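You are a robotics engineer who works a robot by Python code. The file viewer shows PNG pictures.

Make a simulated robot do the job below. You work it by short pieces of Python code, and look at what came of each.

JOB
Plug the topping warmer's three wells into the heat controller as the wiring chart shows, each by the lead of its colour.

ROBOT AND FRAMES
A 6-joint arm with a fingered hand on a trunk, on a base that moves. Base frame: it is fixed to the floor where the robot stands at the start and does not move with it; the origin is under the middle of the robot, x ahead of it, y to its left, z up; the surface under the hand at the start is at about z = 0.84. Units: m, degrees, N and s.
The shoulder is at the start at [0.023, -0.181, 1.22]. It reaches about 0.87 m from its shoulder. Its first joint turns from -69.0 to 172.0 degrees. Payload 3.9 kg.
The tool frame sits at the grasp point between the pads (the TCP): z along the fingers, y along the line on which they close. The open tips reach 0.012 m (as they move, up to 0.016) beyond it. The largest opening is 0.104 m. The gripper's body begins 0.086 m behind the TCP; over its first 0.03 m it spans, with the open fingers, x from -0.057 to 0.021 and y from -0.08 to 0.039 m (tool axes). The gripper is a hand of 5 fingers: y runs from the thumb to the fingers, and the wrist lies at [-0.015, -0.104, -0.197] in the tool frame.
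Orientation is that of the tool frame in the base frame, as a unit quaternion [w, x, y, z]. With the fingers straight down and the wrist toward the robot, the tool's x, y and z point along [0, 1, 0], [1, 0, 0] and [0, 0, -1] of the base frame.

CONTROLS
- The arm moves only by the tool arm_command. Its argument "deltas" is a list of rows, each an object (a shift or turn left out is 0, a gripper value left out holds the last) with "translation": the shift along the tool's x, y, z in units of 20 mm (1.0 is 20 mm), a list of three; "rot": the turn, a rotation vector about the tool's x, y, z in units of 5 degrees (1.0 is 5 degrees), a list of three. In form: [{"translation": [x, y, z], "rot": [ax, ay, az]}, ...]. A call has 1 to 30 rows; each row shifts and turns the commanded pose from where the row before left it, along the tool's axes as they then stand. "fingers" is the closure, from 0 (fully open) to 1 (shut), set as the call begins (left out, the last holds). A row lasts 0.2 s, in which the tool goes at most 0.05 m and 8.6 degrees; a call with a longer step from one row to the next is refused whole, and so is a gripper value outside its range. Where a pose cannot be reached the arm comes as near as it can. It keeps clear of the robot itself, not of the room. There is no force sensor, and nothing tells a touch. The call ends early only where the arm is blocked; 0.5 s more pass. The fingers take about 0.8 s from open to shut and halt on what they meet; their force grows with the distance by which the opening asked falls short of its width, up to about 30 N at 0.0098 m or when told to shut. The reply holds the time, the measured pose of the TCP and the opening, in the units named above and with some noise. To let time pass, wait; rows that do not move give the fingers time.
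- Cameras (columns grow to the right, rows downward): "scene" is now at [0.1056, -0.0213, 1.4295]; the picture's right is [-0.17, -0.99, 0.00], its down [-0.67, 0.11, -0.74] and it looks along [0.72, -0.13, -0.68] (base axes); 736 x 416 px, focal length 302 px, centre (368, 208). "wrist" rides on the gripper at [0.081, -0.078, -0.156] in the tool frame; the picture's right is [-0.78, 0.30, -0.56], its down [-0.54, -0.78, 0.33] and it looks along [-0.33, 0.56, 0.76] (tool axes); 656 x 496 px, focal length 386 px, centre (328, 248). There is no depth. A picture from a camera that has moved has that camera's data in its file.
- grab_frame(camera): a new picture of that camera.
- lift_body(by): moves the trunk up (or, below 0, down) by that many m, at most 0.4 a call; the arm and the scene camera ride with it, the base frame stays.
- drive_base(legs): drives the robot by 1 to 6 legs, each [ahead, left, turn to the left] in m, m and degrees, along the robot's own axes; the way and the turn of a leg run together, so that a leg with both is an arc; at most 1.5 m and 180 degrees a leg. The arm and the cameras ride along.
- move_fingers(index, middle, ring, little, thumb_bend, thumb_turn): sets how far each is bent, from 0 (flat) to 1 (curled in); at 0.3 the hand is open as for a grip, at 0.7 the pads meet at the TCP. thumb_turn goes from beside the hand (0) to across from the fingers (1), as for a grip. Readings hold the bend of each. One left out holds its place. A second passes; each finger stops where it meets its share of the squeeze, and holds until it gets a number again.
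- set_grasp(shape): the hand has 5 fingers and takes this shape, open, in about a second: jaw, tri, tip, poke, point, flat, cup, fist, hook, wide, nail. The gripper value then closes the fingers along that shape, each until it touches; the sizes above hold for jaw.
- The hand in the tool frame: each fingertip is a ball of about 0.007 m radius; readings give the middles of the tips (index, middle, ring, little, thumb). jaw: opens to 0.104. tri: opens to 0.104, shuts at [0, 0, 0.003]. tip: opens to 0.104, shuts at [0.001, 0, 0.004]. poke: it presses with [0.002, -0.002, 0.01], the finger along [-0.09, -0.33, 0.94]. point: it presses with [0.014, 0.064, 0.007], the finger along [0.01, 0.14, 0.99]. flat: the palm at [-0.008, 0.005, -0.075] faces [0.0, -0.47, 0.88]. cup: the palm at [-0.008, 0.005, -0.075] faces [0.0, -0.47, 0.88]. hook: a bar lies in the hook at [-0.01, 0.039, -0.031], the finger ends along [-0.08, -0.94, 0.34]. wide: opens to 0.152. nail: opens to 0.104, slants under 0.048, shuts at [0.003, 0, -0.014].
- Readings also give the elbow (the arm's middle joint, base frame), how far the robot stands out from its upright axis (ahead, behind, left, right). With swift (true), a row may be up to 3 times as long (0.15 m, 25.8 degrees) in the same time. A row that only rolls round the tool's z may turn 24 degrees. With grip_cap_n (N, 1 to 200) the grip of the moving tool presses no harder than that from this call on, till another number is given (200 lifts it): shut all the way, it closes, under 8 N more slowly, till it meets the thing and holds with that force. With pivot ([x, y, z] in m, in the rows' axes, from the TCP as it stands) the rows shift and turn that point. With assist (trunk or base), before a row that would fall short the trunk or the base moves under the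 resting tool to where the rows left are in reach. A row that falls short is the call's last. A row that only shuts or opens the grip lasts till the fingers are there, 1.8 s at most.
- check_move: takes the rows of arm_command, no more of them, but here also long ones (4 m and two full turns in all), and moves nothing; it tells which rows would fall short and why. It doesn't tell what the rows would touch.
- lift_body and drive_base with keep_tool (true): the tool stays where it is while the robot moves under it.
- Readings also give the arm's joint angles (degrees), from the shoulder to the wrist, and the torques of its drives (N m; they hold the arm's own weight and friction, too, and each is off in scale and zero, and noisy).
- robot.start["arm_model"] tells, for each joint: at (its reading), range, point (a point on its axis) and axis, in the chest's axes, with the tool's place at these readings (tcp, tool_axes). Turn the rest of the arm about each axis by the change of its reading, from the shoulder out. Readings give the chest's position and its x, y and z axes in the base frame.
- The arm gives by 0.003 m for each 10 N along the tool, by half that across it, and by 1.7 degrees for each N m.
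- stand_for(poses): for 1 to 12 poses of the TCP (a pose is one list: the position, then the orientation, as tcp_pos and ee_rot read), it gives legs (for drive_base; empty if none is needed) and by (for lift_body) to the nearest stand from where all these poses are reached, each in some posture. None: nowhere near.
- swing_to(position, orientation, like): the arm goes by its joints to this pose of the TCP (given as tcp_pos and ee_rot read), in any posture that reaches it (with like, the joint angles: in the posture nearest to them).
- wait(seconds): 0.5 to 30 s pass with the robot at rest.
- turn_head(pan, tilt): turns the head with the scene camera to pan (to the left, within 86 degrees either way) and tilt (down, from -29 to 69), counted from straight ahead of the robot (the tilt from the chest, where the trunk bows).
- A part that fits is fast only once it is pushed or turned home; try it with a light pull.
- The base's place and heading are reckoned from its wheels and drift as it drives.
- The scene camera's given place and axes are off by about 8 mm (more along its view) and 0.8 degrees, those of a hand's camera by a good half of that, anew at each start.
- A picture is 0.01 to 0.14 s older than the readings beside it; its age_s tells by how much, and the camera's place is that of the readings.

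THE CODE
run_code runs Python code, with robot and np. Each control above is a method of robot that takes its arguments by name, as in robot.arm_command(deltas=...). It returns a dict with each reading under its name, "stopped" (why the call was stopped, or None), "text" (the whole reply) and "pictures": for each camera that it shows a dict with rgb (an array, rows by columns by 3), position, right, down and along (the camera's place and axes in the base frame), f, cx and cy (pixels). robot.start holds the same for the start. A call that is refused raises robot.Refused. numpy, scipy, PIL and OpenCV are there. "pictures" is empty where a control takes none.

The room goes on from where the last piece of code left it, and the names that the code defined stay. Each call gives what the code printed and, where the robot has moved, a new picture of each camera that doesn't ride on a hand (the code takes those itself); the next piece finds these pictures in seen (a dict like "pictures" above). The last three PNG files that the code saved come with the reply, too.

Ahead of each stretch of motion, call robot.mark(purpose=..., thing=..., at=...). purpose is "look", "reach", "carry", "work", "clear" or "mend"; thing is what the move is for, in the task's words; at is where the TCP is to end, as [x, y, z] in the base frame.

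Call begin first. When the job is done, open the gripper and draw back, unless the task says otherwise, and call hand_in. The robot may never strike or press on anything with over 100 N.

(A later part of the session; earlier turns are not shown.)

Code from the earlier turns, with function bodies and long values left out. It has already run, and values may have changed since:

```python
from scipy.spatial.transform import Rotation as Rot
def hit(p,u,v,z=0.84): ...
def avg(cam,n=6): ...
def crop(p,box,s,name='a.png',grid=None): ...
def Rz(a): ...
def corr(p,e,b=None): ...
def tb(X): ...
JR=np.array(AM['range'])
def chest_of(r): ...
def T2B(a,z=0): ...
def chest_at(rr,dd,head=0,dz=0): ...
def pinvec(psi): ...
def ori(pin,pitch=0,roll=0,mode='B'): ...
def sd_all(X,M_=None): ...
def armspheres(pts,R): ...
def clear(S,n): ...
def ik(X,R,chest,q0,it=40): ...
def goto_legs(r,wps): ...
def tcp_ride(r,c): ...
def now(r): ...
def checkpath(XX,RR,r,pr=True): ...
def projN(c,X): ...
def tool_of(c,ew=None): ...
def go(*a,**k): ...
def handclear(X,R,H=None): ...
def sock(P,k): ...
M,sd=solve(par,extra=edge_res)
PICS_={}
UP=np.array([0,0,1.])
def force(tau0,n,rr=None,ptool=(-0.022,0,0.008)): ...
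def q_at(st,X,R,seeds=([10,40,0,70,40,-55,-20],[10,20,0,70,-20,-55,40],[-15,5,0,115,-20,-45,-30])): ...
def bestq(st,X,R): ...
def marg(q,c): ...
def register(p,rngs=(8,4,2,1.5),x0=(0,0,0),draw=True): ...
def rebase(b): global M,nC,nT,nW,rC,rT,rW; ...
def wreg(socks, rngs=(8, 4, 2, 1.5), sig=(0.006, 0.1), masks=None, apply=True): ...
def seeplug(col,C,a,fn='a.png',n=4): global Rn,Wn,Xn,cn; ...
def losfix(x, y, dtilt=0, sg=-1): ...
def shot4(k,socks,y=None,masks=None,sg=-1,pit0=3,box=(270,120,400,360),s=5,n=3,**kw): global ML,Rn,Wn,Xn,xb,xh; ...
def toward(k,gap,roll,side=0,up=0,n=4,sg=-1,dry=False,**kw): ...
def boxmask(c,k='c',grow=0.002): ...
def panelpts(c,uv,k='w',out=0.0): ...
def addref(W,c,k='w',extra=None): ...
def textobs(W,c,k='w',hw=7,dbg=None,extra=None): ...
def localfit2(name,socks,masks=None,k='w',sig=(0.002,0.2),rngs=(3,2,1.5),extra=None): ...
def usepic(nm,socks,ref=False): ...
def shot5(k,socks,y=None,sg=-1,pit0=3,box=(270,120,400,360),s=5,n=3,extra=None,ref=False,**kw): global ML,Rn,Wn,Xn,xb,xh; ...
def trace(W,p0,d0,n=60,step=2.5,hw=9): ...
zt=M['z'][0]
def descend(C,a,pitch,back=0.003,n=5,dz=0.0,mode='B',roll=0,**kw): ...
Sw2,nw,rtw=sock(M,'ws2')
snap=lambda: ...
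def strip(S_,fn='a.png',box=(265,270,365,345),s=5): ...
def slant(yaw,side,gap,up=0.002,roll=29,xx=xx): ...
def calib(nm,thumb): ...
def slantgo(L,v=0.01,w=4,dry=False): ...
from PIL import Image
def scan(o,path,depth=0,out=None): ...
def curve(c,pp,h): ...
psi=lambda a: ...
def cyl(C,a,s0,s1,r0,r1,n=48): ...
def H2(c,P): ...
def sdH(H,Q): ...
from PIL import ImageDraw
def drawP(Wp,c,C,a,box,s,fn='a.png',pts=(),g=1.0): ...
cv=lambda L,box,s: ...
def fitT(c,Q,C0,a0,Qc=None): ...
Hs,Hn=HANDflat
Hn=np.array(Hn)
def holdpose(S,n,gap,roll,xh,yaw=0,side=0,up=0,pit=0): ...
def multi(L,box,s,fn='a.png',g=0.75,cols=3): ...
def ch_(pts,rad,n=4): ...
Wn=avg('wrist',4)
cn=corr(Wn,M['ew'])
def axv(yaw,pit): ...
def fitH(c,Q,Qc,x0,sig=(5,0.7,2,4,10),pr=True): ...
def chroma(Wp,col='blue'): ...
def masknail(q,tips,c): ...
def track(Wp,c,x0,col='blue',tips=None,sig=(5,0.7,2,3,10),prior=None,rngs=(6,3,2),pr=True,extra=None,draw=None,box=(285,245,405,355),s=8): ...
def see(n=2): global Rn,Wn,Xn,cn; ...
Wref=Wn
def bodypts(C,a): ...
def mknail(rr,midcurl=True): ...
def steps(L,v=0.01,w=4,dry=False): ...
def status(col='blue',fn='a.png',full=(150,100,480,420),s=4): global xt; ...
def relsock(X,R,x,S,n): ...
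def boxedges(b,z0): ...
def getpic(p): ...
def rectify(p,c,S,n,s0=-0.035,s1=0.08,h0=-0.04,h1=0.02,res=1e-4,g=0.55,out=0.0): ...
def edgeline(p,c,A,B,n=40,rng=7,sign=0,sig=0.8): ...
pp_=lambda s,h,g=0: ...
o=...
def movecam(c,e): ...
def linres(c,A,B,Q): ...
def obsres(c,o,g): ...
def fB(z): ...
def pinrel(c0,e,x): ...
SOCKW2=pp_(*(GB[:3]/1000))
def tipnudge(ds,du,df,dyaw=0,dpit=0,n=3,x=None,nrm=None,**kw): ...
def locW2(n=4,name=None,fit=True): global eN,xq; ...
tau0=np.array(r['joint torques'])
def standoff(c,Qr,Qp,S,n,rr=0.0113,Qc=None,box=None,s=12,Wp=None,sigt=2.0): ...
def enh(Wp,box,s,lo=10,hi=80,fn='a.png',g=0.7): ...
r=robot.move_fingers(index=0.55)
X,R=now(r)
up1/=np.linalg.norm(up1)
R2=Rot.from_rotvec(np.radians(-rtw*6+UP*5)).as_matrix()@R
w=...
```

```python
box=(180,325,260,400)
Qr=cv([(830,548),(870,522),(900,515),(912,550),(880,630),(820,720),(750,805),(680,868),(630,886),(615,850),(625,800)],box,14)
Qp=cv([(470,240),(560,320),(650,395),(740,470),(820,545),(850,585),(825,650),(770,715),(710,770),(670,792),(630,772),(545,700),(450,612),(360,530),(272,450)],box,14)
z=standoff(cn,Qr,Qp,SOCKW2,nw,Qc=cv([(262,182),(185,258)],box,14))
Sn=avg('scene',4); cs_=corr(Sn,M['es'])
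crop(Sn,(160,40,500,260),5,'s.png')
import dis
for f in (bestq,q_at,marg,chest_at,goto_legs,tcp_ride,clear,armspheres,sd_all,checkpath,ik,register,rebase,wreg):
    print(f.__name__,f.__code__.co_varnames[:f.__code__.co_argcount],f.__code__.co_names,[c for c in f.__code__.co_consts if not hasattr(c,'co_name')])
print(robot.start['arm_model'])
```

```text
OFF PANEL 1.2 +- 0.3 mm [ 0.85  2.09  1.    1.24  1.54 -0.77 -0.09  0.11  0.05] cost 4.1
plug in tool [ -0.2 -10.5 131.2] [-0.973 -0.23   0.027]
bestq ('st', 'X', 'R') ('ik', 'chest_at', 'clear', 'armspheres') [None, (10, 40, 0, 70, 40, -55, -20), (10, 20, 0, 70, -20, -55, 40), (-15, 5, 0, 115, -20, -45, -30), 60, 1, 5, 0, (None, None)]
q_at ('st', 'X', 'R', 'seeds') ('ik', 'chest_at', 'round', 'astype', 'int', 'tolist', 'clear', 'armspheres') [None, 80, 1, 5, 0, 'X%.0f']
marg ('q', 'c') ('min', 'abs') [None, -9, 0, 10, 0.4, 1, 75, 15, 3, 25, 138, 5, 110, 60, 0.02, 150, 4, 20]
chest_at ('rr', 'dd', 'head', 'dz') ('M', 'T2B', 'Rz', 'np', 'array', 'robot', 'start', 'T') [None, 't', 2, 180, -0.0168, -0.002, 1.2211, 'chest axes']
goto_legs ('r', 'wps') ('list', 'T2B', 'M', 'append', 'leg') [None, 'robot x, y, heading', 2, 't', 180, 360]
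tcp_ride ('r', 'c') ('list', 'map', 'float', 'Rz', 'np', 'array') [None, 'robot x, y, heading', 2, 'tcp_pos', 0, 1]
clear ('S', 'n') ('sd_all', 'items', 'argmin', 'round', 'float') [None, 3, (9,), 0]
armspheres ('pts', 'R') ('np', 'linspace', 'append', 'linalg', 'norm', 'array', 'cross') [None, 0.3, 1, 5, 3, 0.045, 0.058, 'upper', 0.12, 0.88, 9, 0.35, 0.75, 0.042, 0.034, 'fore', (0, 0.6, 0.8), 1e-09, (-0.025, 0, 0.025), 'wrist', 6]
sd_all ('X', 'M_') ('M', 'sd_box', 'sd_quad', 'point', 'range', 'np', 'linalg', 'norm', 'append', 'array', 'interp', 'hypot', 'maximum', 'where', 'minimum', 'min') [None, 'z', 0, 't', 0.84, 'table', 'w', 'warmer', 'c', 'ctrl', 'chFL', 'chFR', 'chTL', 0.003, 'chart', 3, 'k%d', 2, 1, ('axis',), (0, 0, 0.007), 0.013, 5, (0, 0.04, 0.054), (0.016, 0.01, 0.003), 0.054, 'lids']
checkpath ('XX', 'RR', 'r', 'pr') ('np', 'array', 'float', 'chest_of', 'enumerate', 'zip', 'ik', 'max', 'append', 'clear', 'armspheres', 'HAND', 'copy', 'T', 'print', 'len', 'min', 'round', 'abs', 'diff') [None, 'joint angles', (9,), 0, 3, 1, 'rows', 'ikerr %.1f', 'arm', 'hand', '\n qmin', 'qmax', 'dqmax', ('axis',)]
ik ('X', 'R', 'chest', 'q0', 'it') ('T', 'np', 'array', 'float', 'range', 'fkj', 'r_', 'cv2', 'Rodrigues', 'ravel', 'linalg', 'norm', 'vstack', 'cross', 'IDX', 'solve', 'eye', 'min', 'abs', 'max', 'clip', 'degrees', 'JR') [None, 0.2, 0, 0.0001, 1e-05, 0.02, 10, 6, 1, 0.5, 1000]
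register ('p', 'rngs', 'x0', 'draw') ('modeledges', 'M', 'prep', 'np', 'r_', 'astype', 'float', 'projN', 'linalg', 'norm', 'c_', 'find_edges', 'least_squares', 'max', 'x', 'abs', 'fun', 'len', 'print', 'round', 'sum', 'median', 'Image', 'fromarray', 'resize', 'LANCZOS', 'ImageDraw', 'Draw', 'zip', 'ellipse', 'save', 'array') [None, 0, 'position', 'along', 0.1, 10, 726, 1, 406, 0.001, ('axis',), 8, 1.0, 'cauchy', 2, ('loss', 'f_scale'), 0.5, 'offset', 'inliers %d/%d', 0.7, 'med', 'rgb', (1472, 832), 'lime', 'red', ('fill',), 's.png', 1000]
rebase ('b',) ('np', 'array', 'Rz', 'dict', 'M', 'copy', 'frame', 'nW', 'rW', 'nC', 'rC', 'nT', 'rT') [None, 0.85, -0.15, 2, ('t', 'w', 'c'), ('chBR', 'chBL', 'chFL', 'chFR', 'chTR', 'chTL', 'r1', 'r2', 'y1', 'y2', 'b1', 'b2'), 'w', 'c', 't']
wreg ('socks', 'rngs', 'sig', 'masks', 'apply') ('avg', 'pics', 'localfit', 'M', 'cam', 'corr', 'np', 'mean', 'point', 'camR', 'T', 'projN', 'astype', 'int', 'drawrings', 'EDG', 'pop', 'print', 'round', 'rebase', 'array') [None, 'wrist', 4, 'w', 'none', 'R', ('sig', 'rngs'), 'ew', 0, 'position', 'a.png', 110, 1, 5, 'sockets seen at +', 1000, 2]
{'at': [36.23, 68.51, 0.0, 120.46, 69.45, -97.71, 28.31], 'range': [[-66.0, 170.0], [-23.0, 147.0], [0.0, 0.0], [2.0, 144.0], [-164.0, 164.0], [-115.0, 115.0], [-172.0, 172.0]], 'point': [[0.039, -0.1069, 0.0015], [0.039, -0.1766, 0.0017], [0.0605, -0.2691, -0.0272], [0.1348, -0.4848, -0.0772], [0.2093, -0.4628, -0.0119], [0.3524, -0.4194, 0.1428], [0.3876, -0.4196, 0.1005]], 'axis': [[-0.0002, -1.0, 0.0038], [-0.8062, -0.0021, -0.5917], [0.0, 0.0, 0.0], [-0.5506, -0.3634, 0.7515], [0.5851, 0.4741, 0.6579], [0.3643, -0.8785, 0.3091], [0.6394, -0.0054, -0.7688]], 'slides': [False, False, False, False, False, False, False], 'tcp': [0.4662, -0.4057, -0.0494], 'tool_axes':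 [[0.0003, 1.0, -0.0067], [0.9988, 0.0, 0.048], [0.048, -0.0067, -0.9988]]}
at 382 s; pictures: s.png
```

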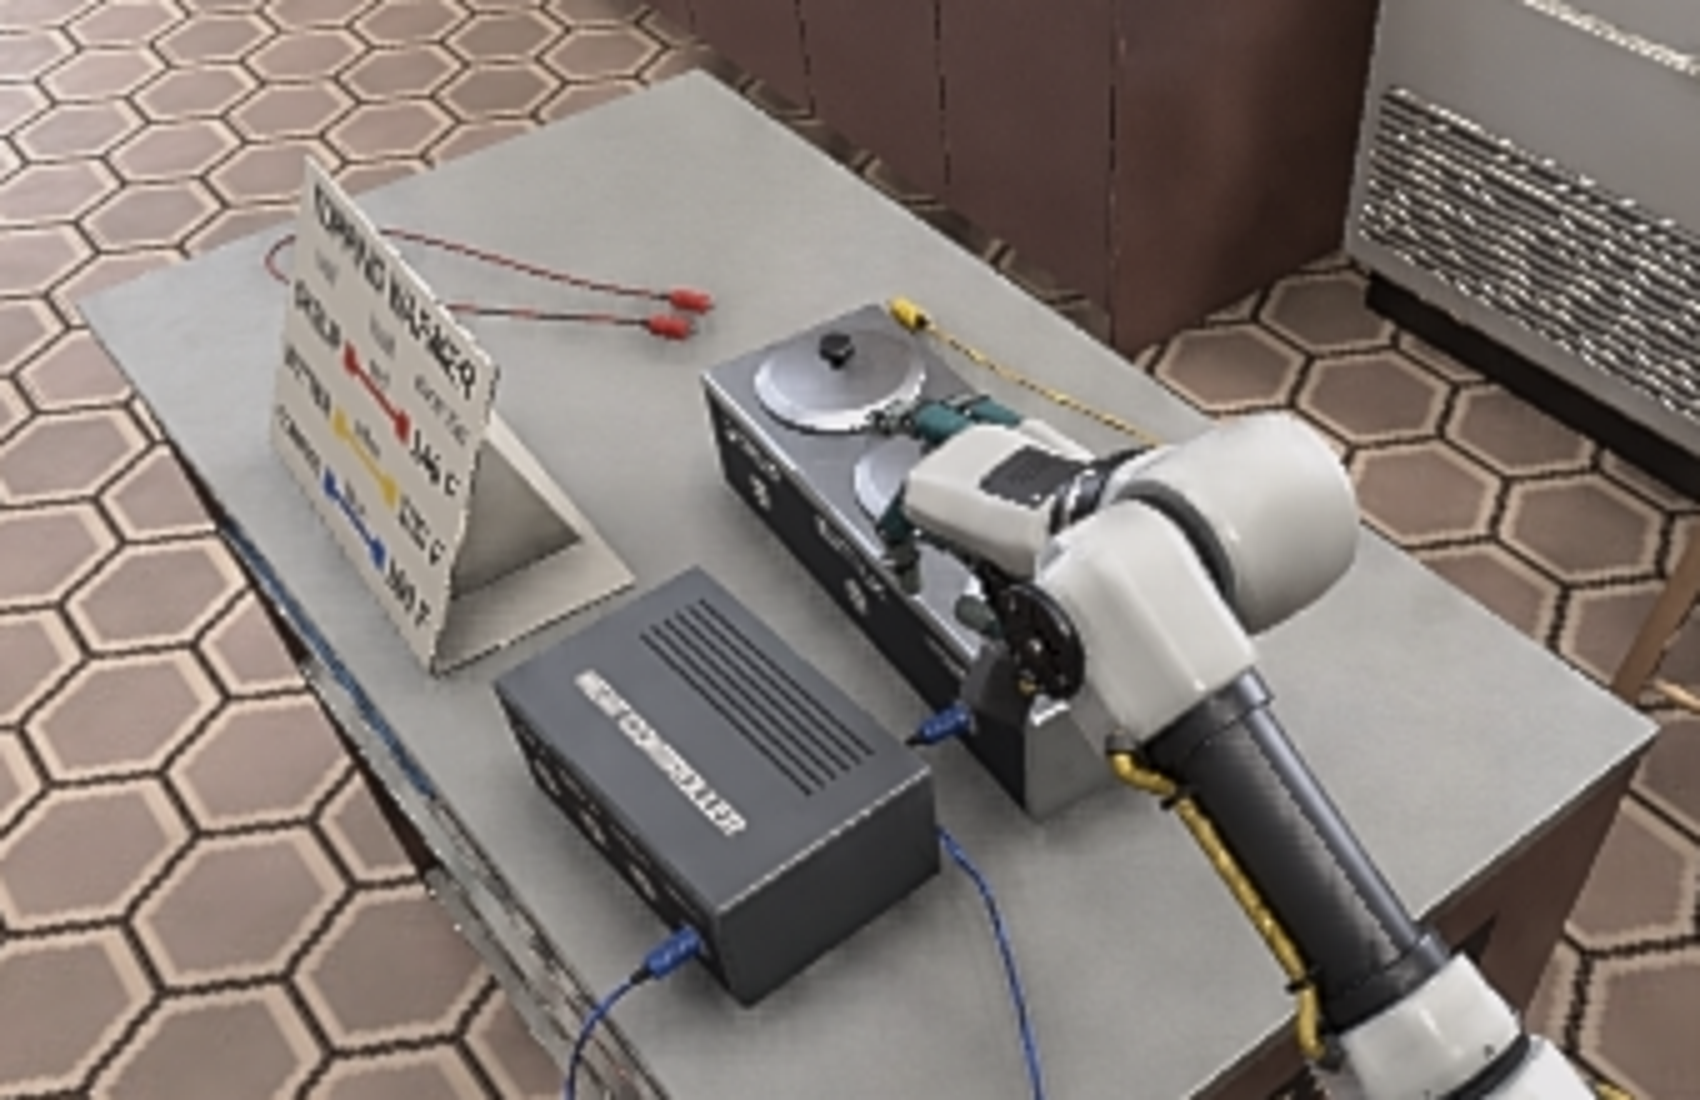

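```python
# finger joints from the wrist picture (tool frame)
p=PICS_['N1']; c=corr(Wref,M['ew']); Xr,Rr=tool_of(c)
def onx(c,u,v,x):
    X,R=tool_of(c); o=R.T@(np.array(c['position'])-X); d=R.T@(np.array(c['along'])+np.array(c['right'])*(u-328)/386+np.array(c['down'])*(v-248)/386)
    return np.round(o+d*(x-o[0])/d[0],4)
print('mid DIP',onx(c,378.5,296.7,-0.0015),'mid PIP',onx(c,376.5,254.7,-0.002),'thumb IP',onx(c,310.5,358,0.0115),'idx DIP',onx(c,340.3,247,0.012),'idx PIP',onx(c,375,203,0.014))
def mkH(flat=(),op=0.0):
    o=op/2
    idn=ch_([(0.006,0.022,-0.084),(0.005,0.040+o*0.4,-0.045),(0.004,0.031+o,-0.023),(0.0035,0.012+o,-0.013)],[0.011,0.0095,0.009,0.007])
    thn=ch_([(0.003,-0.035,-0.095),(0.003,-0.042-o*0.4,-0.062),(0.003,-0.042-o*0.7,-0.038),(0.003,-0.031-o,-0.014),(0.003,-0.011-o,-0.0145)],[0.018,0.017,0.012,0.010,0.0075])
    L=[idn,thn]; nm=['index']*len(idn)+['thumb']*len(thn)
    F={'middle':([(-0.011,0.022,-0.084),(-0.0105,0.022,-0.041),(-0.010,-0.001,-0.038),(-0.0096,-0.0032,-0.0599)],(-0.0107,0.103,-0.017)),
       'ring':([(-0.028,0.018,-0.084),(-0.027,0.018,-0.044),(-0.026,-0.004,-0.043),(-0.0257,-0.0057,-0.0653)],(-0.0321,0.095,-0.022)),
       'little':([(-0.044,0.010,-0.088),(-0.041,0.014,-0.054),(-0.038,-0.004,-0.051),(-0.0369,-0.005,-0.0715)],(-0.0518,0.073,-0.0345))}
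    for n_,(cu,ft) in F.items():
        c=ch_([cu[0],ft],[0.0095,0.007],n=14) if n_ in flat else ch_(cu,[0.0095,0.009,0.0085,0.007]); L.append(c); nm+=[n_]*len(c)
    keep=np.isin(Hn,['palm','camera','flange']); L.append(Hs[keep]); nm+=[str(x) for x in Hn[keep]]
    return np.vstack(L),nm
HNc=mkH(); HNf=mkH(('ring','little')); HNl=mkH(('little',)); HNo=mkH(op=0.018)
SK={k:sock(M,k) for k in ('ws0','ws1','cs0','cs2','cs3','ws2')} if True else None
print({k:(np.round(tb(v[0]),4),np.round(v[1],3)) for k,v in SK.items()})
def inspose(S,n,gap,mode,pitch,roll,yaw=0,side=0,up=0,back=0.003):
    a=Rz(yaw)@(-n); R=ori(a,pitch,roll,mode); P=S+n*gap+np.cross(-n,UP)*side+UP*up-a*(0.02175+back)
    return P-R@np.array([0.003,0.0005,-0.013]),R
for mode in 'AB':
    R=ori(-nw,20,15,mode); print(mode,'x',np.round([R[:,0]@rtw,R[:,0]@-nw,R[2,0]],2),'y',np.round([R[:,1]@rtw,R[:,1]@-nw,R[2,1]],2),'z',np.round([R[:,2]@rtw,R[:,2]@-nw,R[2,2]],2))
def mincl(k,mode,H,pitch,roll,yaw=0,back=0.003):
    hh={}
    for gap in (0.002,-0.0075):
        X_,R_=inspose(*SK[k][:2],gap,mode,pitch,roll,yaw if gap>0 else 0,back=back)
        for kk,v in handclear(X_,R_,H).items():
            if v[1]<hh.get(kk,('',99))[1]: hh[kk]=v
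    kk=min(hh,key=lambda k:hh[k][1]); return hh[kk][1],kk,hh[kk][0]
for k,mode,H,hn in [('ws1','B',HNf,'flat'),('ws1','A',HNc,'curl'),('ws1','A',HNl,'littleflat'),('ws0','B',HNf,'flat'),('ws0','B',HNc,'curl'),('cs2','B',HNf,'flat'),('cs0','A',HNc,'curl')]:
    print('==',k,mode,hn)
    for pitch in ((-4,0,4,8,15,25) if mode=='A' else (12,18,24,30,36,42,50)):
        print(pitch,' '.join('%4d:%3d %-3s/%-2s'%((roll,)+tuple(x if isinstance(x,int) else x[:3] for x in mincl(k,mode,H,pitch,roll))) for roll in (-30,-15,0,8,16,24,32)))
```

```text
mid DIP [-0.0015 -0.0019 -0.041 ] mid PIP [-0.002   0.0247 -0.03  ] thumb IP [ 0.0115 -0.033  -0.0266] idx DIP [ 0.012   0.0242 -0.0195] idx PIP [ 0.014   0.0388 -0.042 ]
{'ws0': (array([0.0544, 0.2775]), array([ 0.943, -0.332,  0.   ])), 'ws1': (array([0.179 , 0.2682]), array([ 0.943, -0.332,  0.   ])), 'cs0': (array([0.1857, 0.0469]), array([ 0.976, -0.217,  0.   ])), 'cs2': (array([0.2856, 0.0513]), array([ 0.976, -0.217,  0.   ])), 'cs3': (array([0.3356, 0.0535]), array([ 0.976, -0.217,  0.   ])), 'ws2': (array([0.3036, 0.2588]), array([ 0.943, -0.332,  0.   ]))}
A x [-0.09  0.94  0.33] y [ 0.97 -0.    0.26] z [ 0.24  0.34 -0.91]
B x [-0.09 -0.94 -0.33] y [-0.97  0.    0.26] z [-0.24  0.34 -0.91]
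== ws1 B flat
12  -30:-38 lit/war  -15:-39 lit/war    0:-28 lit/war    8:-22 rin/war   16:-19 rin/war   24: -8 rin/war   32:-18 cam/ctr
18  -30:-35 lit/war  -15:-35 lit/war    0:-23 lit/war    8:-20 rin/war   16:-16 rin/war   24:-10 cam/ctr   32:-28 cam/ctr
24  -30:-31 lit/war  -15:-31 lit/war    0:-19 lit/war    8:-18 rin/war   16:-13 rin/war   24:-22 cam/ctr   32:-40 cam/ctr
30  -30:-26 lit/war  -15:-26 lit/war    0:-16 rin/war    8:-16 rin/war   16:-20 cam/ctr   24:-36 cam/ctr   32:-53 cam/ctr
36  -30:-21 lit/war  -15:-21 lit/war    0:-13 rin/war    8:-22 cam/ctr   16:-36 cam/ctr   24:-51 cam/ctr   32:-64 cam/ctr
42  -30:-16 lit/war  -15:-16 lit/war    0:-26 cam/ctr    8:-39 cam/ctr   16:-52 cam/ctr   24:-58 cam/ctr   32:-58 cam/ctr
50  -30:-17 pal/ctr  -15:-28 cam/ctr    0:-49 cam/ctr    8:-53 cam/ctr   16:-53 cam/ctr   24:-53 cam/ctr   32:-52 cam/ctr
== ws1 A curl
-4  -30: -5 pal/war  -15: -2 thu/war    0: -3 thu/war    8: -4 thu/war   16: -5 thu/war   24:-17 cam/lid   32:-16 cam/lid
0  -30: -8 pal/ctr  -15: -1 lit/ctr    0:  0 thu/war    8:  0 thu/war   16:  0 thu/war   24:-11 cam/lid   32:-12 cam/lid
4  -30:-13 pal/ctr  -15: -6 lit/ctr    0: -3 lit/ctr    8: -2 lit/ctr   16: -1 lit/ctr   24: -3 cam/lid   32: -5 cam/lid
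8  -30:-16 pal/ctr  -15:-10 lit/ctr    0: -7 lit/ctr    8: -6 lit/ctr   16: -6 lit/ctr   24: -5 lit/ctr   32: -6 pal/ctr
15  -30:-23 pal/ctr  -15:-16 lit/ctr    0:-15 lit/ctr    8:-14 lit/ctr   16:-13 lit/ctr   24:-12 lit/ctr   32:-12 lit/ctr
25  -30:-33 pal/ctr  -15:-26 pal/ctr    0:-23 lit/ctr    8:-22 lit/ctr   16:-21 lit/ctr   24:-21 lit/ctr   32:-23 pal/ctr
== ws1 A littleflat
-4  -30:-13 lit/ctr  -15:-13 lit/ctr    0:-12 lit/ctr    8:-12 lit/ctr   16:-11 lit/ctr   24:-17 cam/lid   32:-16 cam/lid
0  -30:-14 lit/ctr  -15:-14 lit/ctr    0:-14 lit/ctr    8:-13 lit/ctr   16:-13 lit/ctr   24:-12 lit/ctr   32:-12 cam/lid
4  -30:-15 lit/ctr  -15:-15 lit/ctr    0:-15 lit/ctr    8:-15 lit/ctr   16:-14 lit/ctr   24:-14 lit/ctr   32: -8 lit/ctr
8  -30:-16 lit/ctr  -15:-16 lit/ctr    0:-16 lit/ctr    8:-16 lit/ctr   16:-16 lit/ctr   24:-15 lit/ctr   32:-12 lit/ctr
15  -30:-23 pal/ctr  -15:-20 lit/ctr    0:-18 lit/ctr    8:-18 lit/ctr   16:-17 lit/ctr   24:-16 lit/ctr   32:-16 lit/ctr
25  -30:-33 pal/ctr  -15:-28 lit/ctr    0:-26 lit/ctr    8:-25 lit/ctr   16:-24 lit/ctr   24:-23 lit/ctr   32:-23 pal/ctr
== ws0 B flat
12  -30:-18 lit/war  -15:-19 lit/war    0:-17 lit/war    8:-14 rin/war   16:-10 lit/war   24: -5 rin/war   32:-18 cam/ctr
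18  -30:-16 lit/war  -15:-16 lit/war    0:-13 lit/war    8:-12 rin/war   16: -9 rin/war   24:-10 cam/ctr   32:-28 cam/ctr
24  -30:-13 lit/war  -15:-14 lit/war    0:-12 lit/war    8:-10 rin/war   16: -6 cam/ctr   24:-22 cam/ctr   32:-40 cam/ctr
30  -30: -8 lit/war  -15:-13 lit/war    0: -9 lit/war    8: -6 rin/war   16:-20 cam/ctr   24:-36 cam/ctr   32:-44 cam/ctr
36  -30: -4 lit/war  -15: -8 lit/war    0: -7 lit/war    8:-15 cam/ctr   16:-25 cam/ctr   24:-31 cam/ctr   32:-34 cam/ctr
42  -30:  2 lit/war  -15: -4 lit/war    0: -6 cam/ctr    8:-14 cam/ctr   16:-19 cam/ctr   24:-23 cam/ctr   32:-31 fla/ctr
50  -30:  6 fla/cha  -15:  2 lit/war    0: -6 cam/ctr    8:-10 cam/ctr   16:-12 cam/ctr   24:-24 fla/ctr   32:-35 fla/ctr
== ws0 B curl
12  -30:-26 lit/war  -15:-19 lit/war    0:-19 lit/lid    8:-19 lit/lid   16:-20 lit/war   24:-22 lit/war   32:-23 lit/war
18  -30:-21 lit/war  -15:-16 lit/war    0:-14 lit/war    8:-15 lit/war   16:-17 lit/war   24:-19 lit/war   32:-28 cam/ctr
24  -30:-15 lit/war  -15:-13 lit/war    0:-11 lit/war    8:-12 lit/war   16:-13 lit/war   24:-22 cam/ctr   32:-40 cam/ctr
30  -30: -9 lit/war  -15: -9 lit/war    0: -8 lit/war    8: -8 lit/war   16:-20 cam/ctr   24:-36 cam/ctr   32:-44 cam/ctr
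36  -30: -3 lit/war  -15: -3 lit/war    0: -2 lit/war    8:-15 cam/ctr   16:-25 cam/ctr   24:-31 cam/ctr   32:-34 cam/ctr
42  -30:  3 lit/war  -15:  3 lit/war    0: -6 cam/ctr    8:-14 cam/ctr   16:-19 cam/ctr   24:-23 cam/ctr   32:-31 fla/ctr
50  -30:  6 fla/cha  -15:  6 cam/ctr    0: -6 cam/ctr    8:-10 cam/ctr   16:-12 cam/ctr   24:-24 fla/ctr   32:-35 fla/ctr
== cs2 B flat
12  -30:-38 lit/ctr  -15:-39 lit/ctr    0:-29 lit/ctr    8:-22 rin/ctr   16:-20 rin/ctr   24: -9 rin/ctr   32:  1 mid/ctr
18  -30:-35 lit/ctr  -15:-35 lit/ctr    0:-24 lit/ctr    8:-20 rin/ctr   16:-17 rin/ctr   24: -6 rin/ctr   32:  4 mid/ctr
24  -30:-31 lit/ctr  -15:-31 lit/ctr    0:-20 lit/ctr    8:-18 rin/ctr   16:-14 rin/ctr   24: -3 rin/ctr   32:  7 mid/ctr
30  -30:-26 lit/ctr  -15:-26 lit/ctr    0:-16 lit/ctr    8:-16 rin/ctr   16:-11 rin/ctr   24:  0 rin/ctr   32:  8 thu/ctr
36  -30:-21 lit/ctr  -15:-21 lit/ctr    0:-13 rin/ctr    8:-13 rin/ctr   16: -9 rin/ctr   24:  2 rin/ctr   32:  8 thu/ctr
42  -30:-16 lit/ctr  -15:-16 lit/ctr    0:-10 rin/ctr    8:-10 rin/ctr   16: -7 rin/ctr   24:  4 rin/ctr   32:  8 thu/ctr
50  -30: -9 lit/ctr  -15: -9 lit/ctr    0: -6 lit/ctr    8: -5 rin/ctr   16: -4 rin/ctr   24:  7 rin/ctr   32:  8 thu/ctr
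== cs0 A curl
-4  -30: -5 pal/ctr  -15: -3 thu/ctr    0: -2 thu/ctr    8:  2 ind/ctr   16: -7 cam/cha   24:-21 cam/cha   32:-28 cam/cha
0  -30:  0 pal/ctr  -15:  1 thu/ctr    0:  2 thu/ctr    8:  5 ind/ctr   16: -3 cam/cha   24:-21 cam/cha   32:-32 cam/cha
4  -30:  5 pal/ctr  -15:  4 thu/ctr    0:  6 thu/ctr    8:  7 thu/ctr   16:  4 cam/cha   24:-11 cam/cha   32:-22 cam/cha
8  -30:  7 thu/ctr  -15:  7 thu/ctr    0:  7 thu/ctr    8:  7 thu/ctr   16:  7 thu/ctr   24:  0 cam/cha   32:-10 cam/cha
15  -30:  8 thu/ctr  -15:  8 thu/ctr    0:  8 thu/ctr    8:  8 thu/ctr   16:  8 thu/ctr   24:  8 thu/ctr   32:  8 thu/ctr
25  -30:  8 thu/ctr  -15:  8 thu/ctr    0:  8 thu/ctr    8:  8 thu/ctr   16:  8 thu/ctr   24:  8 thu/ctr   32:  8 thu/ctr
at 382 s; pictures: none, as the robot has not moved
```

```python
for nm_,(u,v) in {'cab corner':(383.5,110),'cab left':(300,54),'cab right':(430,92),'AC right':(497,133),'chair front leg':(547,238),'chair left leg':(484,182),'table foot':(575,232),'left cab':(52,231),'left cab2':(0,85)}.items(): print(nm_,np.round(tb(hit(cs_,u,v,0.0)),2))
print({k:np.round(M[k],4) for k in ('r1','r2','y1','y2')},{k:np.round(tb(np.r_[M[k][:2],0]),3) for k in ('r1','r2','y1','y2')})
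print(np.array(r['chest position']),chest_at(0.85,-0.125,83,0.12)[0] if isinstance(chest_at(0.85,-0.125,83,0.12),tuple) else None, JR)
def pickpose(rd,ps,mode,pitch,roll=0,back=0.003):
    a=pinvec(ps); R=ori(a,pitch,roll,mode); return T2B(rd,zt+0.0074)-a*back-R@np.array([0.003,0,-0.0143]),R
TG={'yA':pickpose((-0.083,0.463),-90,'A',2),'y2A':pickpose((-0.086,0.50),-90,'A',12),'rA':pickpose((-0.193,0.345),60,'A',12),'rB':pickpose((-0.193,0.345),60,'B',20),'rB48':pickpose((-0.193,0.345),60,'B',46),
    'ws1A':inspose(*SK['ws1'],-0.004,'A',1,8),'cs0A':inspose(*SK['cs0'],-0.004,'A',12,0),'ws0A':inspose(*SK['ws0'],-0.004,'A',12,0),'cs2A':inspose(*SK['cs2'],-0.004,'A',12,0),
    'ws0B':inspose(*SK['ws0'],-0.004,'B',46,-20),'cs2B':inspose(*SK['cs2'],-0.004,'B',20,32)}
SEEDS=[[10,40,0,70,40,-55,-20],[10,20,0,70,-20,-55,40],[40,50,0,80,70,-90,90],[40,50,0,80,70,-90,-60],[40,30,0,60,20,-80,120],[30,20,0,60,-20,-80,-120],[50,40,0,50,60,-100,150]]
def solveall(st,X,R,seeds=SEEDS):
    ch=chest_at(*st); out=[]
    for s in seeds:
        o=ik(X,R,ch,np.array(s,float),60)
        if o[1]<1 and o[2]<1:
            if not any(np.abs(o[0]-q).max()<3 for q,_,_ in out):
                c=clear(*armspheres(o[3],R)) if len(o)>3 else None
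                out.append((o[0],c,marg(o[0],c)))
    return out
o=ik(*TG['yA'],chest_at(0,-0.31,80,0.11),np.array(SEEDS[0],float),60); print(len(o),o[:3]); print(bestq((0,-0.31,80,0.11),*TG['yA']))
```

```text
cab corner [-0.87  1.42]
cab left [-2.2  1.4]
cab right [-0.8   1.92]
AC right [-0.06  1.9 ]
chair front leg [0.72 1.32]
chair left leg [0.2 1.4]
table foot [0.8  1.49]
left cab [-1.25 -0.96]
left cab2 [-3.6  -1.14]
{'r1': array([ 0.5381, -0.3821]), 'r2': array([ 0.5025, -0.3933]), 'y1': array([ 0.4539, -0.2444]), 'y2': array([ 0.4184, -0.2382])} {'r1': array([-0.195,  0.346]), 'r2': array([-0.215,  0.378]), 'y1': array([-0.084,  0.463]), 'y2': array([-0.087,  0.499])}
[1.2731 0.5375 1.3414] [1.2694 0.5205 1.3411] [[ -66.  170.]
 [ -23.  147.]
 [   0.    0.]
 [   2.  144.]
 [-164.  164.]
 [-115.  115.]
 [-172.  172.]]
Traceback (most recent call last):
  File "code226", line 8, in <module>
    'ws1A':inspose(*SK['ws1'],-0.004,'A',1,8),'cs0A':inspose(*SK['cs0'],-0.004,'A',12,0),'ws0A':inspose(*SK['ws0'],-0.004,'A',12,0),'cs2A':inspose(*SK['cs2'],-0.004,'A',12,0),
           ~~~~~~~^^^^^^^^^^^^^^^^^^^^^^^^^^^
  File "code225", line 24, in inspose
    a=Rz(yaw)@(-n); R=ori(a,pitch,roll,mode); P=S+n*gap+np.cross(-n,UP)*side+UP*up-a*(0.02175+back)
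                      ~~~^^^^^^^^^^^^^^^^^^^
  File "code16", line 31, in ori
    return R@Rot.from_euler('x',-roll,degrees=True).as_matrix()@Rot.from_euler('y',pitch*(-1 if mode=='B' else 1),degrees=True).as_matrix()
                                                                ~~~~~~~~~~~~~~^^^^^^^^^^^^^^^^^^^^^^^^^^^^^^^^^^^^^^^^^^^^^^^^^
ValueError: could not convert string to float: 'A'
at 382 s; pictures: none, as the robot has not moved
```

```python
SK={k:tuple(v[:2]) for k,v in SK.items()}
TG={'yA':pickpose((-0.084,0.463),-90,'A',2),'y2A':pickpose((-0.087,0.499),-90,'A',12),'rA':pickpose((-0.195,0.346),60,'A',12),'rB':pickpose((-0.195,0.346),60,'B',20),'rB48':pickpose((-0.195,0.346),60,'B',46),
    'ws1A':inspose(*SK['ws1'],-0.004,'A',1,8),'cs0A':inspose(*SK['cs0'],-0.004,'A',12,0),'ws0A':inspose(*SK['ws0'],-0.004,'A',12,0),'cs2A':inspose(*SK['cs2'],-0.004,'A',12,0),
    'ws0B':inspose(*SK['ws0'],-0.004,'B',46,-20),'cs2B':inspose(*SK['cs2'],-0.004,'B',20,32)}
SEEDS=[[10,40,0,70,40,-55,-20],[10,20,0,70,-20,-55,40],[40,50,0,80,70,-90,90],[40,50,0,80,70,-90,-60],[40,30,0,60,20,-80,120],[30,20,0,60,-20,-80,-120],[50,40,0,50,60,-100,150]]
o=ik(*TG['yA'],chest_at(0,-0.31,80,0.11),np.array(SEEDS[0],float),60); print(len(o),o); print(bestq((0,-0.31,80,0.11),*TG['yA']))
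import time; t=time.time(); print(q_at((0,-0.31,80,0.11),*TG['yA'])); print(time.time()-t)
```

```text
3 (array([-31.6402,  64.6846,   0.    ,  69.0097,  27.6265, -36.6699,  95.4151]), np.float64(0.007593169864358479), array([[ 1.1145, -0.3387,  1.3303],
       [ 1.0514, -0.3091,  1.3303],
       [ 0.9802, -0.2494,  1.2952],
       [ 0.8039, -0.1324,  1.1965],
       [ 0.731 , -0.1544,  1.1294],
       [ 0.5622, -0.2455,  1.032 ],
       [ 0.5299, -0.2384,  0.988 ]]))
(array([-31.6402,  64.6846,   0.    ,  69.0097,  27.6265, -36.6699,  95.4151]), 0.034)
([-32, 65, 0, 69, 28, -37, 95], 0.034)
0.0028111934661865234
at 382 s; pictures: none, as the robot has not moved
```

```python
def solveall(st,X,R,seeds=SEEDS):
    ch=chest_at(*st); out=[]
    for s in seeds:
        q,e,pts=ik(X,R,ch,np.array(s,float),60)
        if e<1 and not any(np.abs(q-q2).max()<3 for q2,_,_ in out):
            c=clear(*armspheres(pts,R))[0]; out.append((q,c,marg(q,c)))
    return sorted(out,key=lambda o:-o[2])
stands=[(rr,-0.32,h,dz) for rr in np.arange(-0.7,0.61,0.1) for h in range(-60,121,20) for dz in (0.11,0.0)]
RES={}
t=time.time()
for k,(X_,R_) in TG.items():
    L=[]
    for st in stands:
        ch=chest_at(*st); sh=ch[0]+ch[1]@np.array([0.039,-0.1766,0]) if ch[1].shape==(3,3) else None
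        wr=X_+R_@np.array([-0.015,-0.104,-0.197])
        s=solveall(st,X_,R_,SEEDS[:5]) if np.linalg.norm(wr-ch[0])<0.95 else []
        if s: L.append((s[0][2],st,s[0][0],s[0][1])); RES[k,st]=s
    L.sort(key=lambda o:-o[0]); print('==',k,len(L),round(time.time()-t))
    for m,st,q,c in L[:7]: print('  %.1f'%m,np.round(st,2),np.round(q).astype(int),c)
```

```text
== yA 31 17
  1.7 [ 0.2  -0.32 80.    0.  ] [ 23  50   0  57  14 -67  63] 0.034
  1.6 [ 0.1  -0.32 80.    0.11] [  3  51   0  54  19 -49  72] 0.034
  1.1 [-0.2  -0.32 60.    0.11] [-13  58   0  61  36 -33  57] 0.034
  0.9 [  0.2   -0.32 100.     0.11] [-18  61   0  48  36 -41  88] 0.034
  0.9 [-0.1  -0.32 60.    0.11] [  5  48   0  60  22 -45  54] 0.017
  0.8 [-0.3  -0.32 40.    0.11] [ 31  42   0  37  33 -39  10] 0.023
  0.8 [-0.   -0.32 80.    0.11] [-28  63   0  66  29 -37  90] 0.034
== y2A 22 35
  0.9 [-0.2  -0.32 60.    0.11] [  6  56   0  42  60 -29  24] 0.017
  0.9 [-0.1  -0.32 60.    0.11] [ 17  48   0  44  38 -35  37] 0.017
  0.9 [-0.   -0.32 80.    0.11] [-17  60   0  52  41 -25  75] 0.017
  0.9 [ 0.1  -0.32 80.    0.11] [ 12  51   0  39  29 -35  61] 0.017
  0.9 [ 0.2  -0.32 80.    0.  ] [ 27  52   0  47  21 -54  61] 0.017
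  0.6 [-0.1  -0.32 60.    0.  ] [ -3  65   0  70  45 -44  58] 0.017
  0.5 [  0.3   -0.32 100.     0.  ] [ 13  64   0  33  38 -45  68] 0.017
== rA 14 48
  0.7 [-0.3  -0.32 80.    0.11] [ -20   65    0   52   81  -95 -167] 0.087
  0.5 [ -0.2   -0.32 100.     0.11] [ -42   67    0   44  109  -85 -168] 0.098
  0.3 [-0.4  -0.32 60.    0.11] [  24   48    0   29   30 -103  171] 0.047
  0.2 [-0.2  -0.32 80.    0.11] [   8   55    0   42   57 -107 -167] 0.053
  0.0 [ -0.    -0.32 120.     0.  ] [ -56   75    0   27  136  -97 -172] 0.055
  -0.0 [ -0.    -0.32 100.     0.  ] [  -6   74    0   44   90 -111 -153] 0.035
  -0.2 [-0.5  -0.32 40.    0.  ] [  47   41    0   30    2 -112  156] 0.025
== rB 57 64
  0.6 [  0.1   -0.32 100.     0.11] [-39  66   0  81  20 -55  88] 0.016
  0.4 [  0.2   -0.32 100.     0.11] [  1  49   0  60   9 -61  59] 0.008
  0.4 [-0.1  -0.32 80.    0.11] [-49  69   0  93   6 -49  92] 0.016
  0.3 [  0.3   -0.32 120.     0.11] [ -6  57   0  37  26 -50  62] 0.007
  0.3 [-0.3  -0.32 60.    0.11] [-49  70   0  90  -4 -34  85] 0.015
  0.2 [-0.   -0.32 80.    0.11] [-13  47   0  84   4 -62  58] 0.005
  -0.1 [-0.6  -0.32 40.    0.11] [-30  66   0  67  57 -10  -1] -0.002
== rB48 62 84
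  -0.6 [  0.1   -0.32 120.     0.11] [-59  66   0  77  30 -66  93] -0.013
  -0.7 [ -0.    -0.32 100.     0.11] [-39  58   0  84   8 -77  76] -0.014
  -1.1 [-0.2  -0.32 80.    0.11] [-47  57   0  92  -7 -70  75] -0.021
  -1.3 [  0.2   -0.32 120.     0.11] [-21  55   0  52  17 -71  66] -0.026
  -1.6 [-0.1  -0.32 80.    0.11] [-20  44   0  85 -14 -75  53] -0.031
  -1.6 [-0.   -0.32 80.    0.11] [  3  33   0  70 -24 -74  41] -0.031
  -1.6 [  0.1   -0.32 100.     0.11] [ -9  46   0  65  -5 -78  56] -0.031
== ws1A 30 99
  0.8 [-0.2  -0.32 40.    0.11] [-18  56   0  86  24 -99 136] 0.021
  0.5 [-0.4  -0.32 40.    0.11] [-31  67   0  59  40 -66 125] 0.021
  0.5 [-0.   -0.32 60.    0.11] [ -35   67    0  103   50 -103  170] 0.027
  0.4 [-0.3  -0.32 40.    0.11] [-34  69   0  79  39 -79 139] 0.027
  0.3 [ 0.1  -0.32 20.    0.11] [  38   -9    0   46  -47 -104  119] 0.009
  0.2 [-0.4  -0.32 20.    0.11] [ 28  41   0  36  -9 -70  97] 0.005
  -0.0 [-0.   -0.32 20.    0.11] [  31    1    0   59  -41 -104  110] -0.0
== cs0A 36 113
  2.3 [ -0.5   -0.32 -20.     0.  ] [ 32  29   0  73   0 -76  63] 0.069
  2.1 [ -0.4   -0.32 -20.     0.11] [ 18  17   0  78 -13 -69  73] 0.069
  2.0 [ -0.5   -0.32 -20.     0.11] [ 31  24   0  55  -6 -57  67] 0.069
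  1.9 [-0.3  -0.32  0.    0.11] [-13  35   0 105  -5 -82 104] 0.069
  1.7 [-0.4  -0.32  0.    0.11] [-15  50   0  94   9 -69 108] 0.069
  1.5 [ -0.4   -0.32 -20.     0.  ] [ 22  21   0  93  -8 -87  67] 0.069
  1.4 [ -0.5   -0.32 -40.     0.  ] [ 53   3   0  47 -19 -63  53] 0.069
== ws0A 42 131
  0.5 [-0.6  -0.32 40.    0.11] [-20  64   0  34  48 -43 108] 0.011
  0.1 [-0.3  -0.32 40.    0.11] [-30  64   0  96  30 -85 154] 0.002
  0.1 [ 0.3  -0.32 60.    0.11] [  49    4    0   31  -24 -105  154] 0.001
  -0.1 [ 0.1  -0.32 80.    0.11] [ -35   70    0  107   58  -98 -163] -0.002
  -0.1 [  0.3   -0.32 100.     0.11] [ -22   66    0   87   65 -103 -164] -0.002
  -0.1 [ 0.2  -0.32 40.    0.11] [  46   -8    0   36  -37 -102  145] -0.003
  -0.3 [-0.5  -0.32 20.    0.11] [ 15  45   0  55   5 -70 106] -0.006
== cs2A 36 151
  2.3 [ -0.4   -0.32 -20.     0.  ] [ 32  29   0  72  -1 -75  63] 0.062
  2.0 [ -0.3   -0.32 -20.     0.11] [ 19  17   0  77 -14 -69  73] 0.062
  1.9 [ -0.4   -0.32 -20.     0.11] [ 32  24   0  54  -7 -57  67] 0.062
  1.9 [-0.2  -0.32  0.    0.11] [-12  34   0 105  -6 -82 103] 0.062
  1.7 [-0.3  -0.32  0.    0.11] [-14  49   0  93   8 -69 107] 0.062
  1.5 [ -0.3   -0.32 -20.     0.  ] [ 23  21   0  92  -9 -87  67] 0.062
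  1.4 [-0.4  -0.32  0.    0.11] [ -6  53   0  74  17 -56  96] 0.062
== ws0B 64 172
  0.4 [-0.5  -0.32  0.    0.  ] [  43   43    0   53   67  -74 -135] 0.009
  0.4 [-0.5  -0.32 20.    0.11] [   8   63    0   43  109  -52 -151] 0.009
  0.4 [ -0.4   -0.32 -20.     0.  ] [  52    9    0   55   40  -78 -133] 0.009
  0.4 [-0.4  -0.32  0.    0.11] [  29   32    0   63   61  -62 -130] 0.009
  0.4 [-0.4  -0.32 20.    0.11] [ -14   67    0   78  100  -30 -121] 0.009
  0.4 [ -0.3   -0.32 -20.     0.11] [  42   -2    0   55   33  -66 -134] 0.009
  0.4 [ 0.1  -0.32 60.    0.11] [-27  42   0 111  -3 -51 -16] 0.009
== cs2B 51 189
  1.8 [ 0.1  -0.32  0.    0.11] [  -7   35    0  102  105  -70 -101] 0.035
  1.7 [ 0.3  -0.32 20.    0.11] [-21  18   0 121  78 -52 -85] 0.035
  1.7 [ 0.2  -0.32 20.    0.11] [ -30   48    0  116  117  -35 -104] 0.035
  1.6 [ 0.2  -0.32  0.    0.11] [ -7  16   0 110  84 -75 -92] 0.035
  1.5 [-0.   -0.32  0.    0.11] [  -4   47    0   86  120  -76 -113] 0.035
  1.4 [ 0.1  -0.32  0.    0.  ] [-10  54   0 119 117 -57 -89] 0.035
  1.3 [ 0.4  -0.32 40.    0.11] [-28  13   0 125  62 -36 -73] 0.035
at 382 s; pictures: none, as the robot has not moved
```

```python
def armcl(pts,R):
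    S_,n_=armspheres(pts,R); S_=np.array(S_); D=sd_all(S_[:,:3]); out={}
    for k,v in D.items():
        d=v-S_[:,3]; i=d.argmin(); out[k]=(round(float(d[i]),3),n_[i])
    return out
q,e,pts=ik(*TG['ws1A'],chest_at(-0.2,-0.32,40,0.11),np.array([-18,56,0,86,24,-99,136.]),60)
S_,n_=armspheres(pts,TG['ws1A'][1]); print(np.round(np.array(S_)[:,3],3),n_); print(armcl(pts,TG['ws1A'][1]))
# check the arm model against the present scene picture
q,e,pts=ik(*now(r),chest_of(r),np.array(r['joint angles']),60); S_,n_=armspheres(pts,now(r)[1]); S_=np.array(S_)
box=(320,100,560,340); s=5
im=Image.fromarray(Sn['rgb'].astype(np.uint8)).crop(box).resize((1200,1200),Image.BICUBIC); d=ImageDraw.Draw(im)
qq=projN(cs_,S_[:,:3]); dep=(S_[:,:3]-np.array(cs_['position']))@np.array(cs_['along'])
for (u,v),rad,z in zip(qq,S_[:,3],dep):
    R_=rad*302/z*s; u=(u-box[0]+.5)*s; v=(v-box[1]+.5)*s; d.ellipse((u-R_,v-R_,u+R_,v+R_),outline='red')
im.save('s.png')
print({k:(np.round(tb(np.r_[M[k][:2],0]),3),np.round(M[k][2:],3)) for k in ('chFL','chFR','chBL','chBR','chTL','chTR')}, M['k'])
```

```text
[0.045 0.045 0.045 0.045 0.058 0.042 0.042 0.042 0.034 0.034 0.034 0.034 0.042 0.042 0.045 0.045 0.045 0.042] ['upper', 'upper', 'upper', 'upper', 'upper', 'fore', 'fore', 'fore', 'fore', 'fore', 'fore', 'fore', 'fore', 'fore', 'wrist', 'wrist', 'wrist', 'wrist']
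{'table': (0.125, 'wrist'), 'warmer': (0.043, 'wrist'), 'ctrl': (0.066, 'wrist'), 'chart': (0.021, 'fore'), 'lids': (0.053, 'wrist')}
{'chFL': (array([-0.271,  0.054]), array([], dtype=float64)), 'chFR': (array([0.028, 0.037]), array([], dtype=float64)), 'chBL': (array([-0.262,  0.196]), array([], dtype=float64)), 'chBR': (array([0.034, 0.183]), array([], dtype=float64)), 'chTL': (array([-0.264,  0.157]), array([1.029])), 'chTR': (array([0.034, 0.142]), array([1.028]))} [0.1234]
at 382 s; pictures: s.png
```

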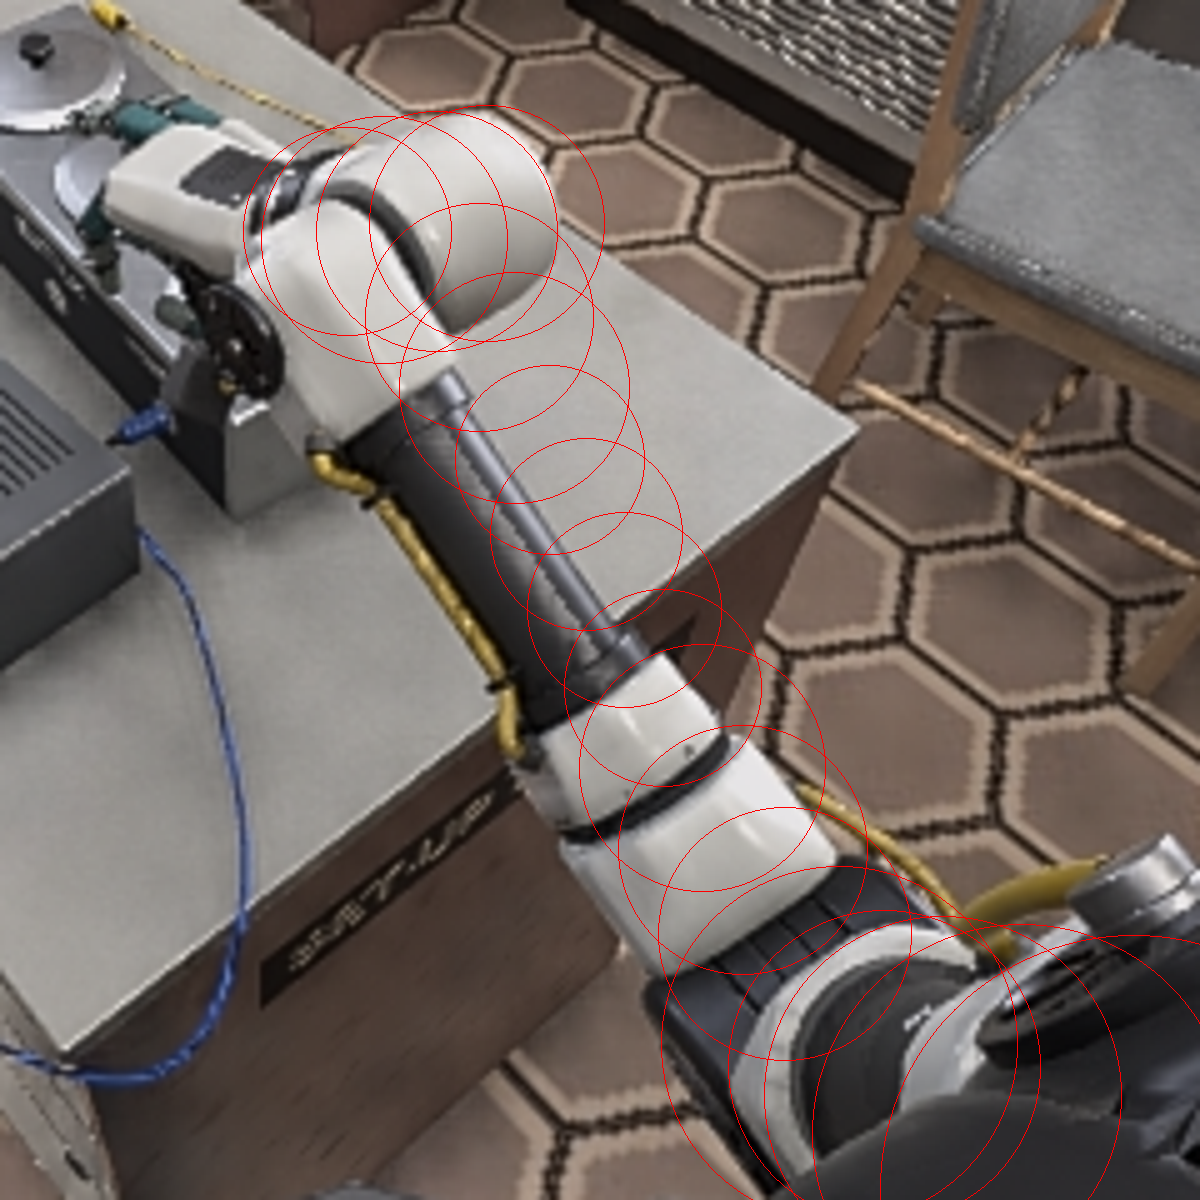

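```python
AM=robot.start['arm_model']; AP=np.array(AM['point']); AA=np.array(AM['axis']); AT=np.array(AM['at'])
def fk2(q,chest):
    Rr=np.eye(3); t=np.zeros(3); P=[];A=[]
    for i in range(7):
        p=Rr@AP[i]+t; a=Rr@AA[i]; P.append(p); A.append(a)
        if i==2: continue
        Ri=Rot.from_rotvec(a/np.linalg.norm(a)*np.radians(q[i]-AT[i])).as_matrix(); Rr=Ri@Rr; t=Ri@(t-p)+p
    c0,Cm=chest
    return np.array(P)@Cm.T+c0,np.array(A)@Cm.T
def arm2(q,chest,X,R):
    P,A=fk2(q,chest); a5=A[4]/np.linalg.norm(A[4]); Wc=P[4]+a5*((P[5]-P[4])@a5); e6=P[5]-Wc; L6=np.linalg.norm(e6); e6=e6/L6
    S=[];N=[]
    def add(p,rad,n): S.append(np.r_[p,rad]); N.append(n)
    El=P[4]+a5*((P[3]-P[4])@a5)
    for t in np.linspace(0.3,1,5): add(P[1]*(1-t)+El*t,0.05,'upper')
    add(El,0.058,'elbow'); add(P[3],0.05,'elbow')
    L=np.linalg.norm(Wc-El)
    for s in np.arange(0.04,L-0.05,0.02): add(El+a5*s,0.042 if s<0.13 else 0.033,'fore')
    add(Wc-a5*0.05-e6*0.006,0.039,'bracket'); add(Wc-a5*0.025-e6*0.012,0.038,'bracket'); add(Wc-e6*0.012,0.037,'bracket')
    for s in (0.02,0.035,0.048): add(Wc+e6*s,0.041,'motor')
    fl=X+R@np.array([-0.015,-0.06,-0.14])
    for t in (0.3,0.6): add(Wc*(1-t)+fl*t,0.038,'j7')
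    return np.array(S),N,(Wc,e6,L6,L)
ch=chest_of(r); q=np.array(r['joint angles']); X,R=now(r)
P,A=fk2(q,ch); print(np.round(P-pts,3).tolist())
S_,n_,ex=arm2(q,ch,X,R); print(R.T@(ex[0]-X),ex[2:])
def drawarm(Sp,c,S_,box,s=5,fn='s.png'):
    im=Image.fromarray(Sp['rgb'].astype(np.uint8)).crop(box).resize(((box[2]-box[0])*s,(box[3]-box[1])*s),Image.BICUBIC); d=ImageDraw.Draw(im)
    qq=projN(c,S_[:,:3]); dep=(S_[:,:3]-np.array(c['position']))@np.array(c['along'])
    for (u,v),rad,z in zip(qq,S_[:,3],dep):
        R_=rad*302/z*s; u=(u-box[0]+.5)*s; v=(v-box[1]+.5)*s
        if z>0.05: d.ellipse((u-R_,v-R_,u+R_,v+R_),outline='red')
    im.save(fn)
drawarm(Sn,cs_,S_,(320,100,560,340))
```

```text
[[0.0, 0.0, 0.0], [-0.0, -0.0, -0.0], [0.001, -0.001, -0.0], [0.003, -0.002, -0.001], [0.004, -0.002, -0.0], [0.004, -0.001, 0.002], [0.004, -0.001, 0.002]]
[ 0.0501 -0.0954 -0.2058] (np.float64(0.061817740725965034), np.float64(0.30306898208800925))
at 382 s; pictures: s.png
```

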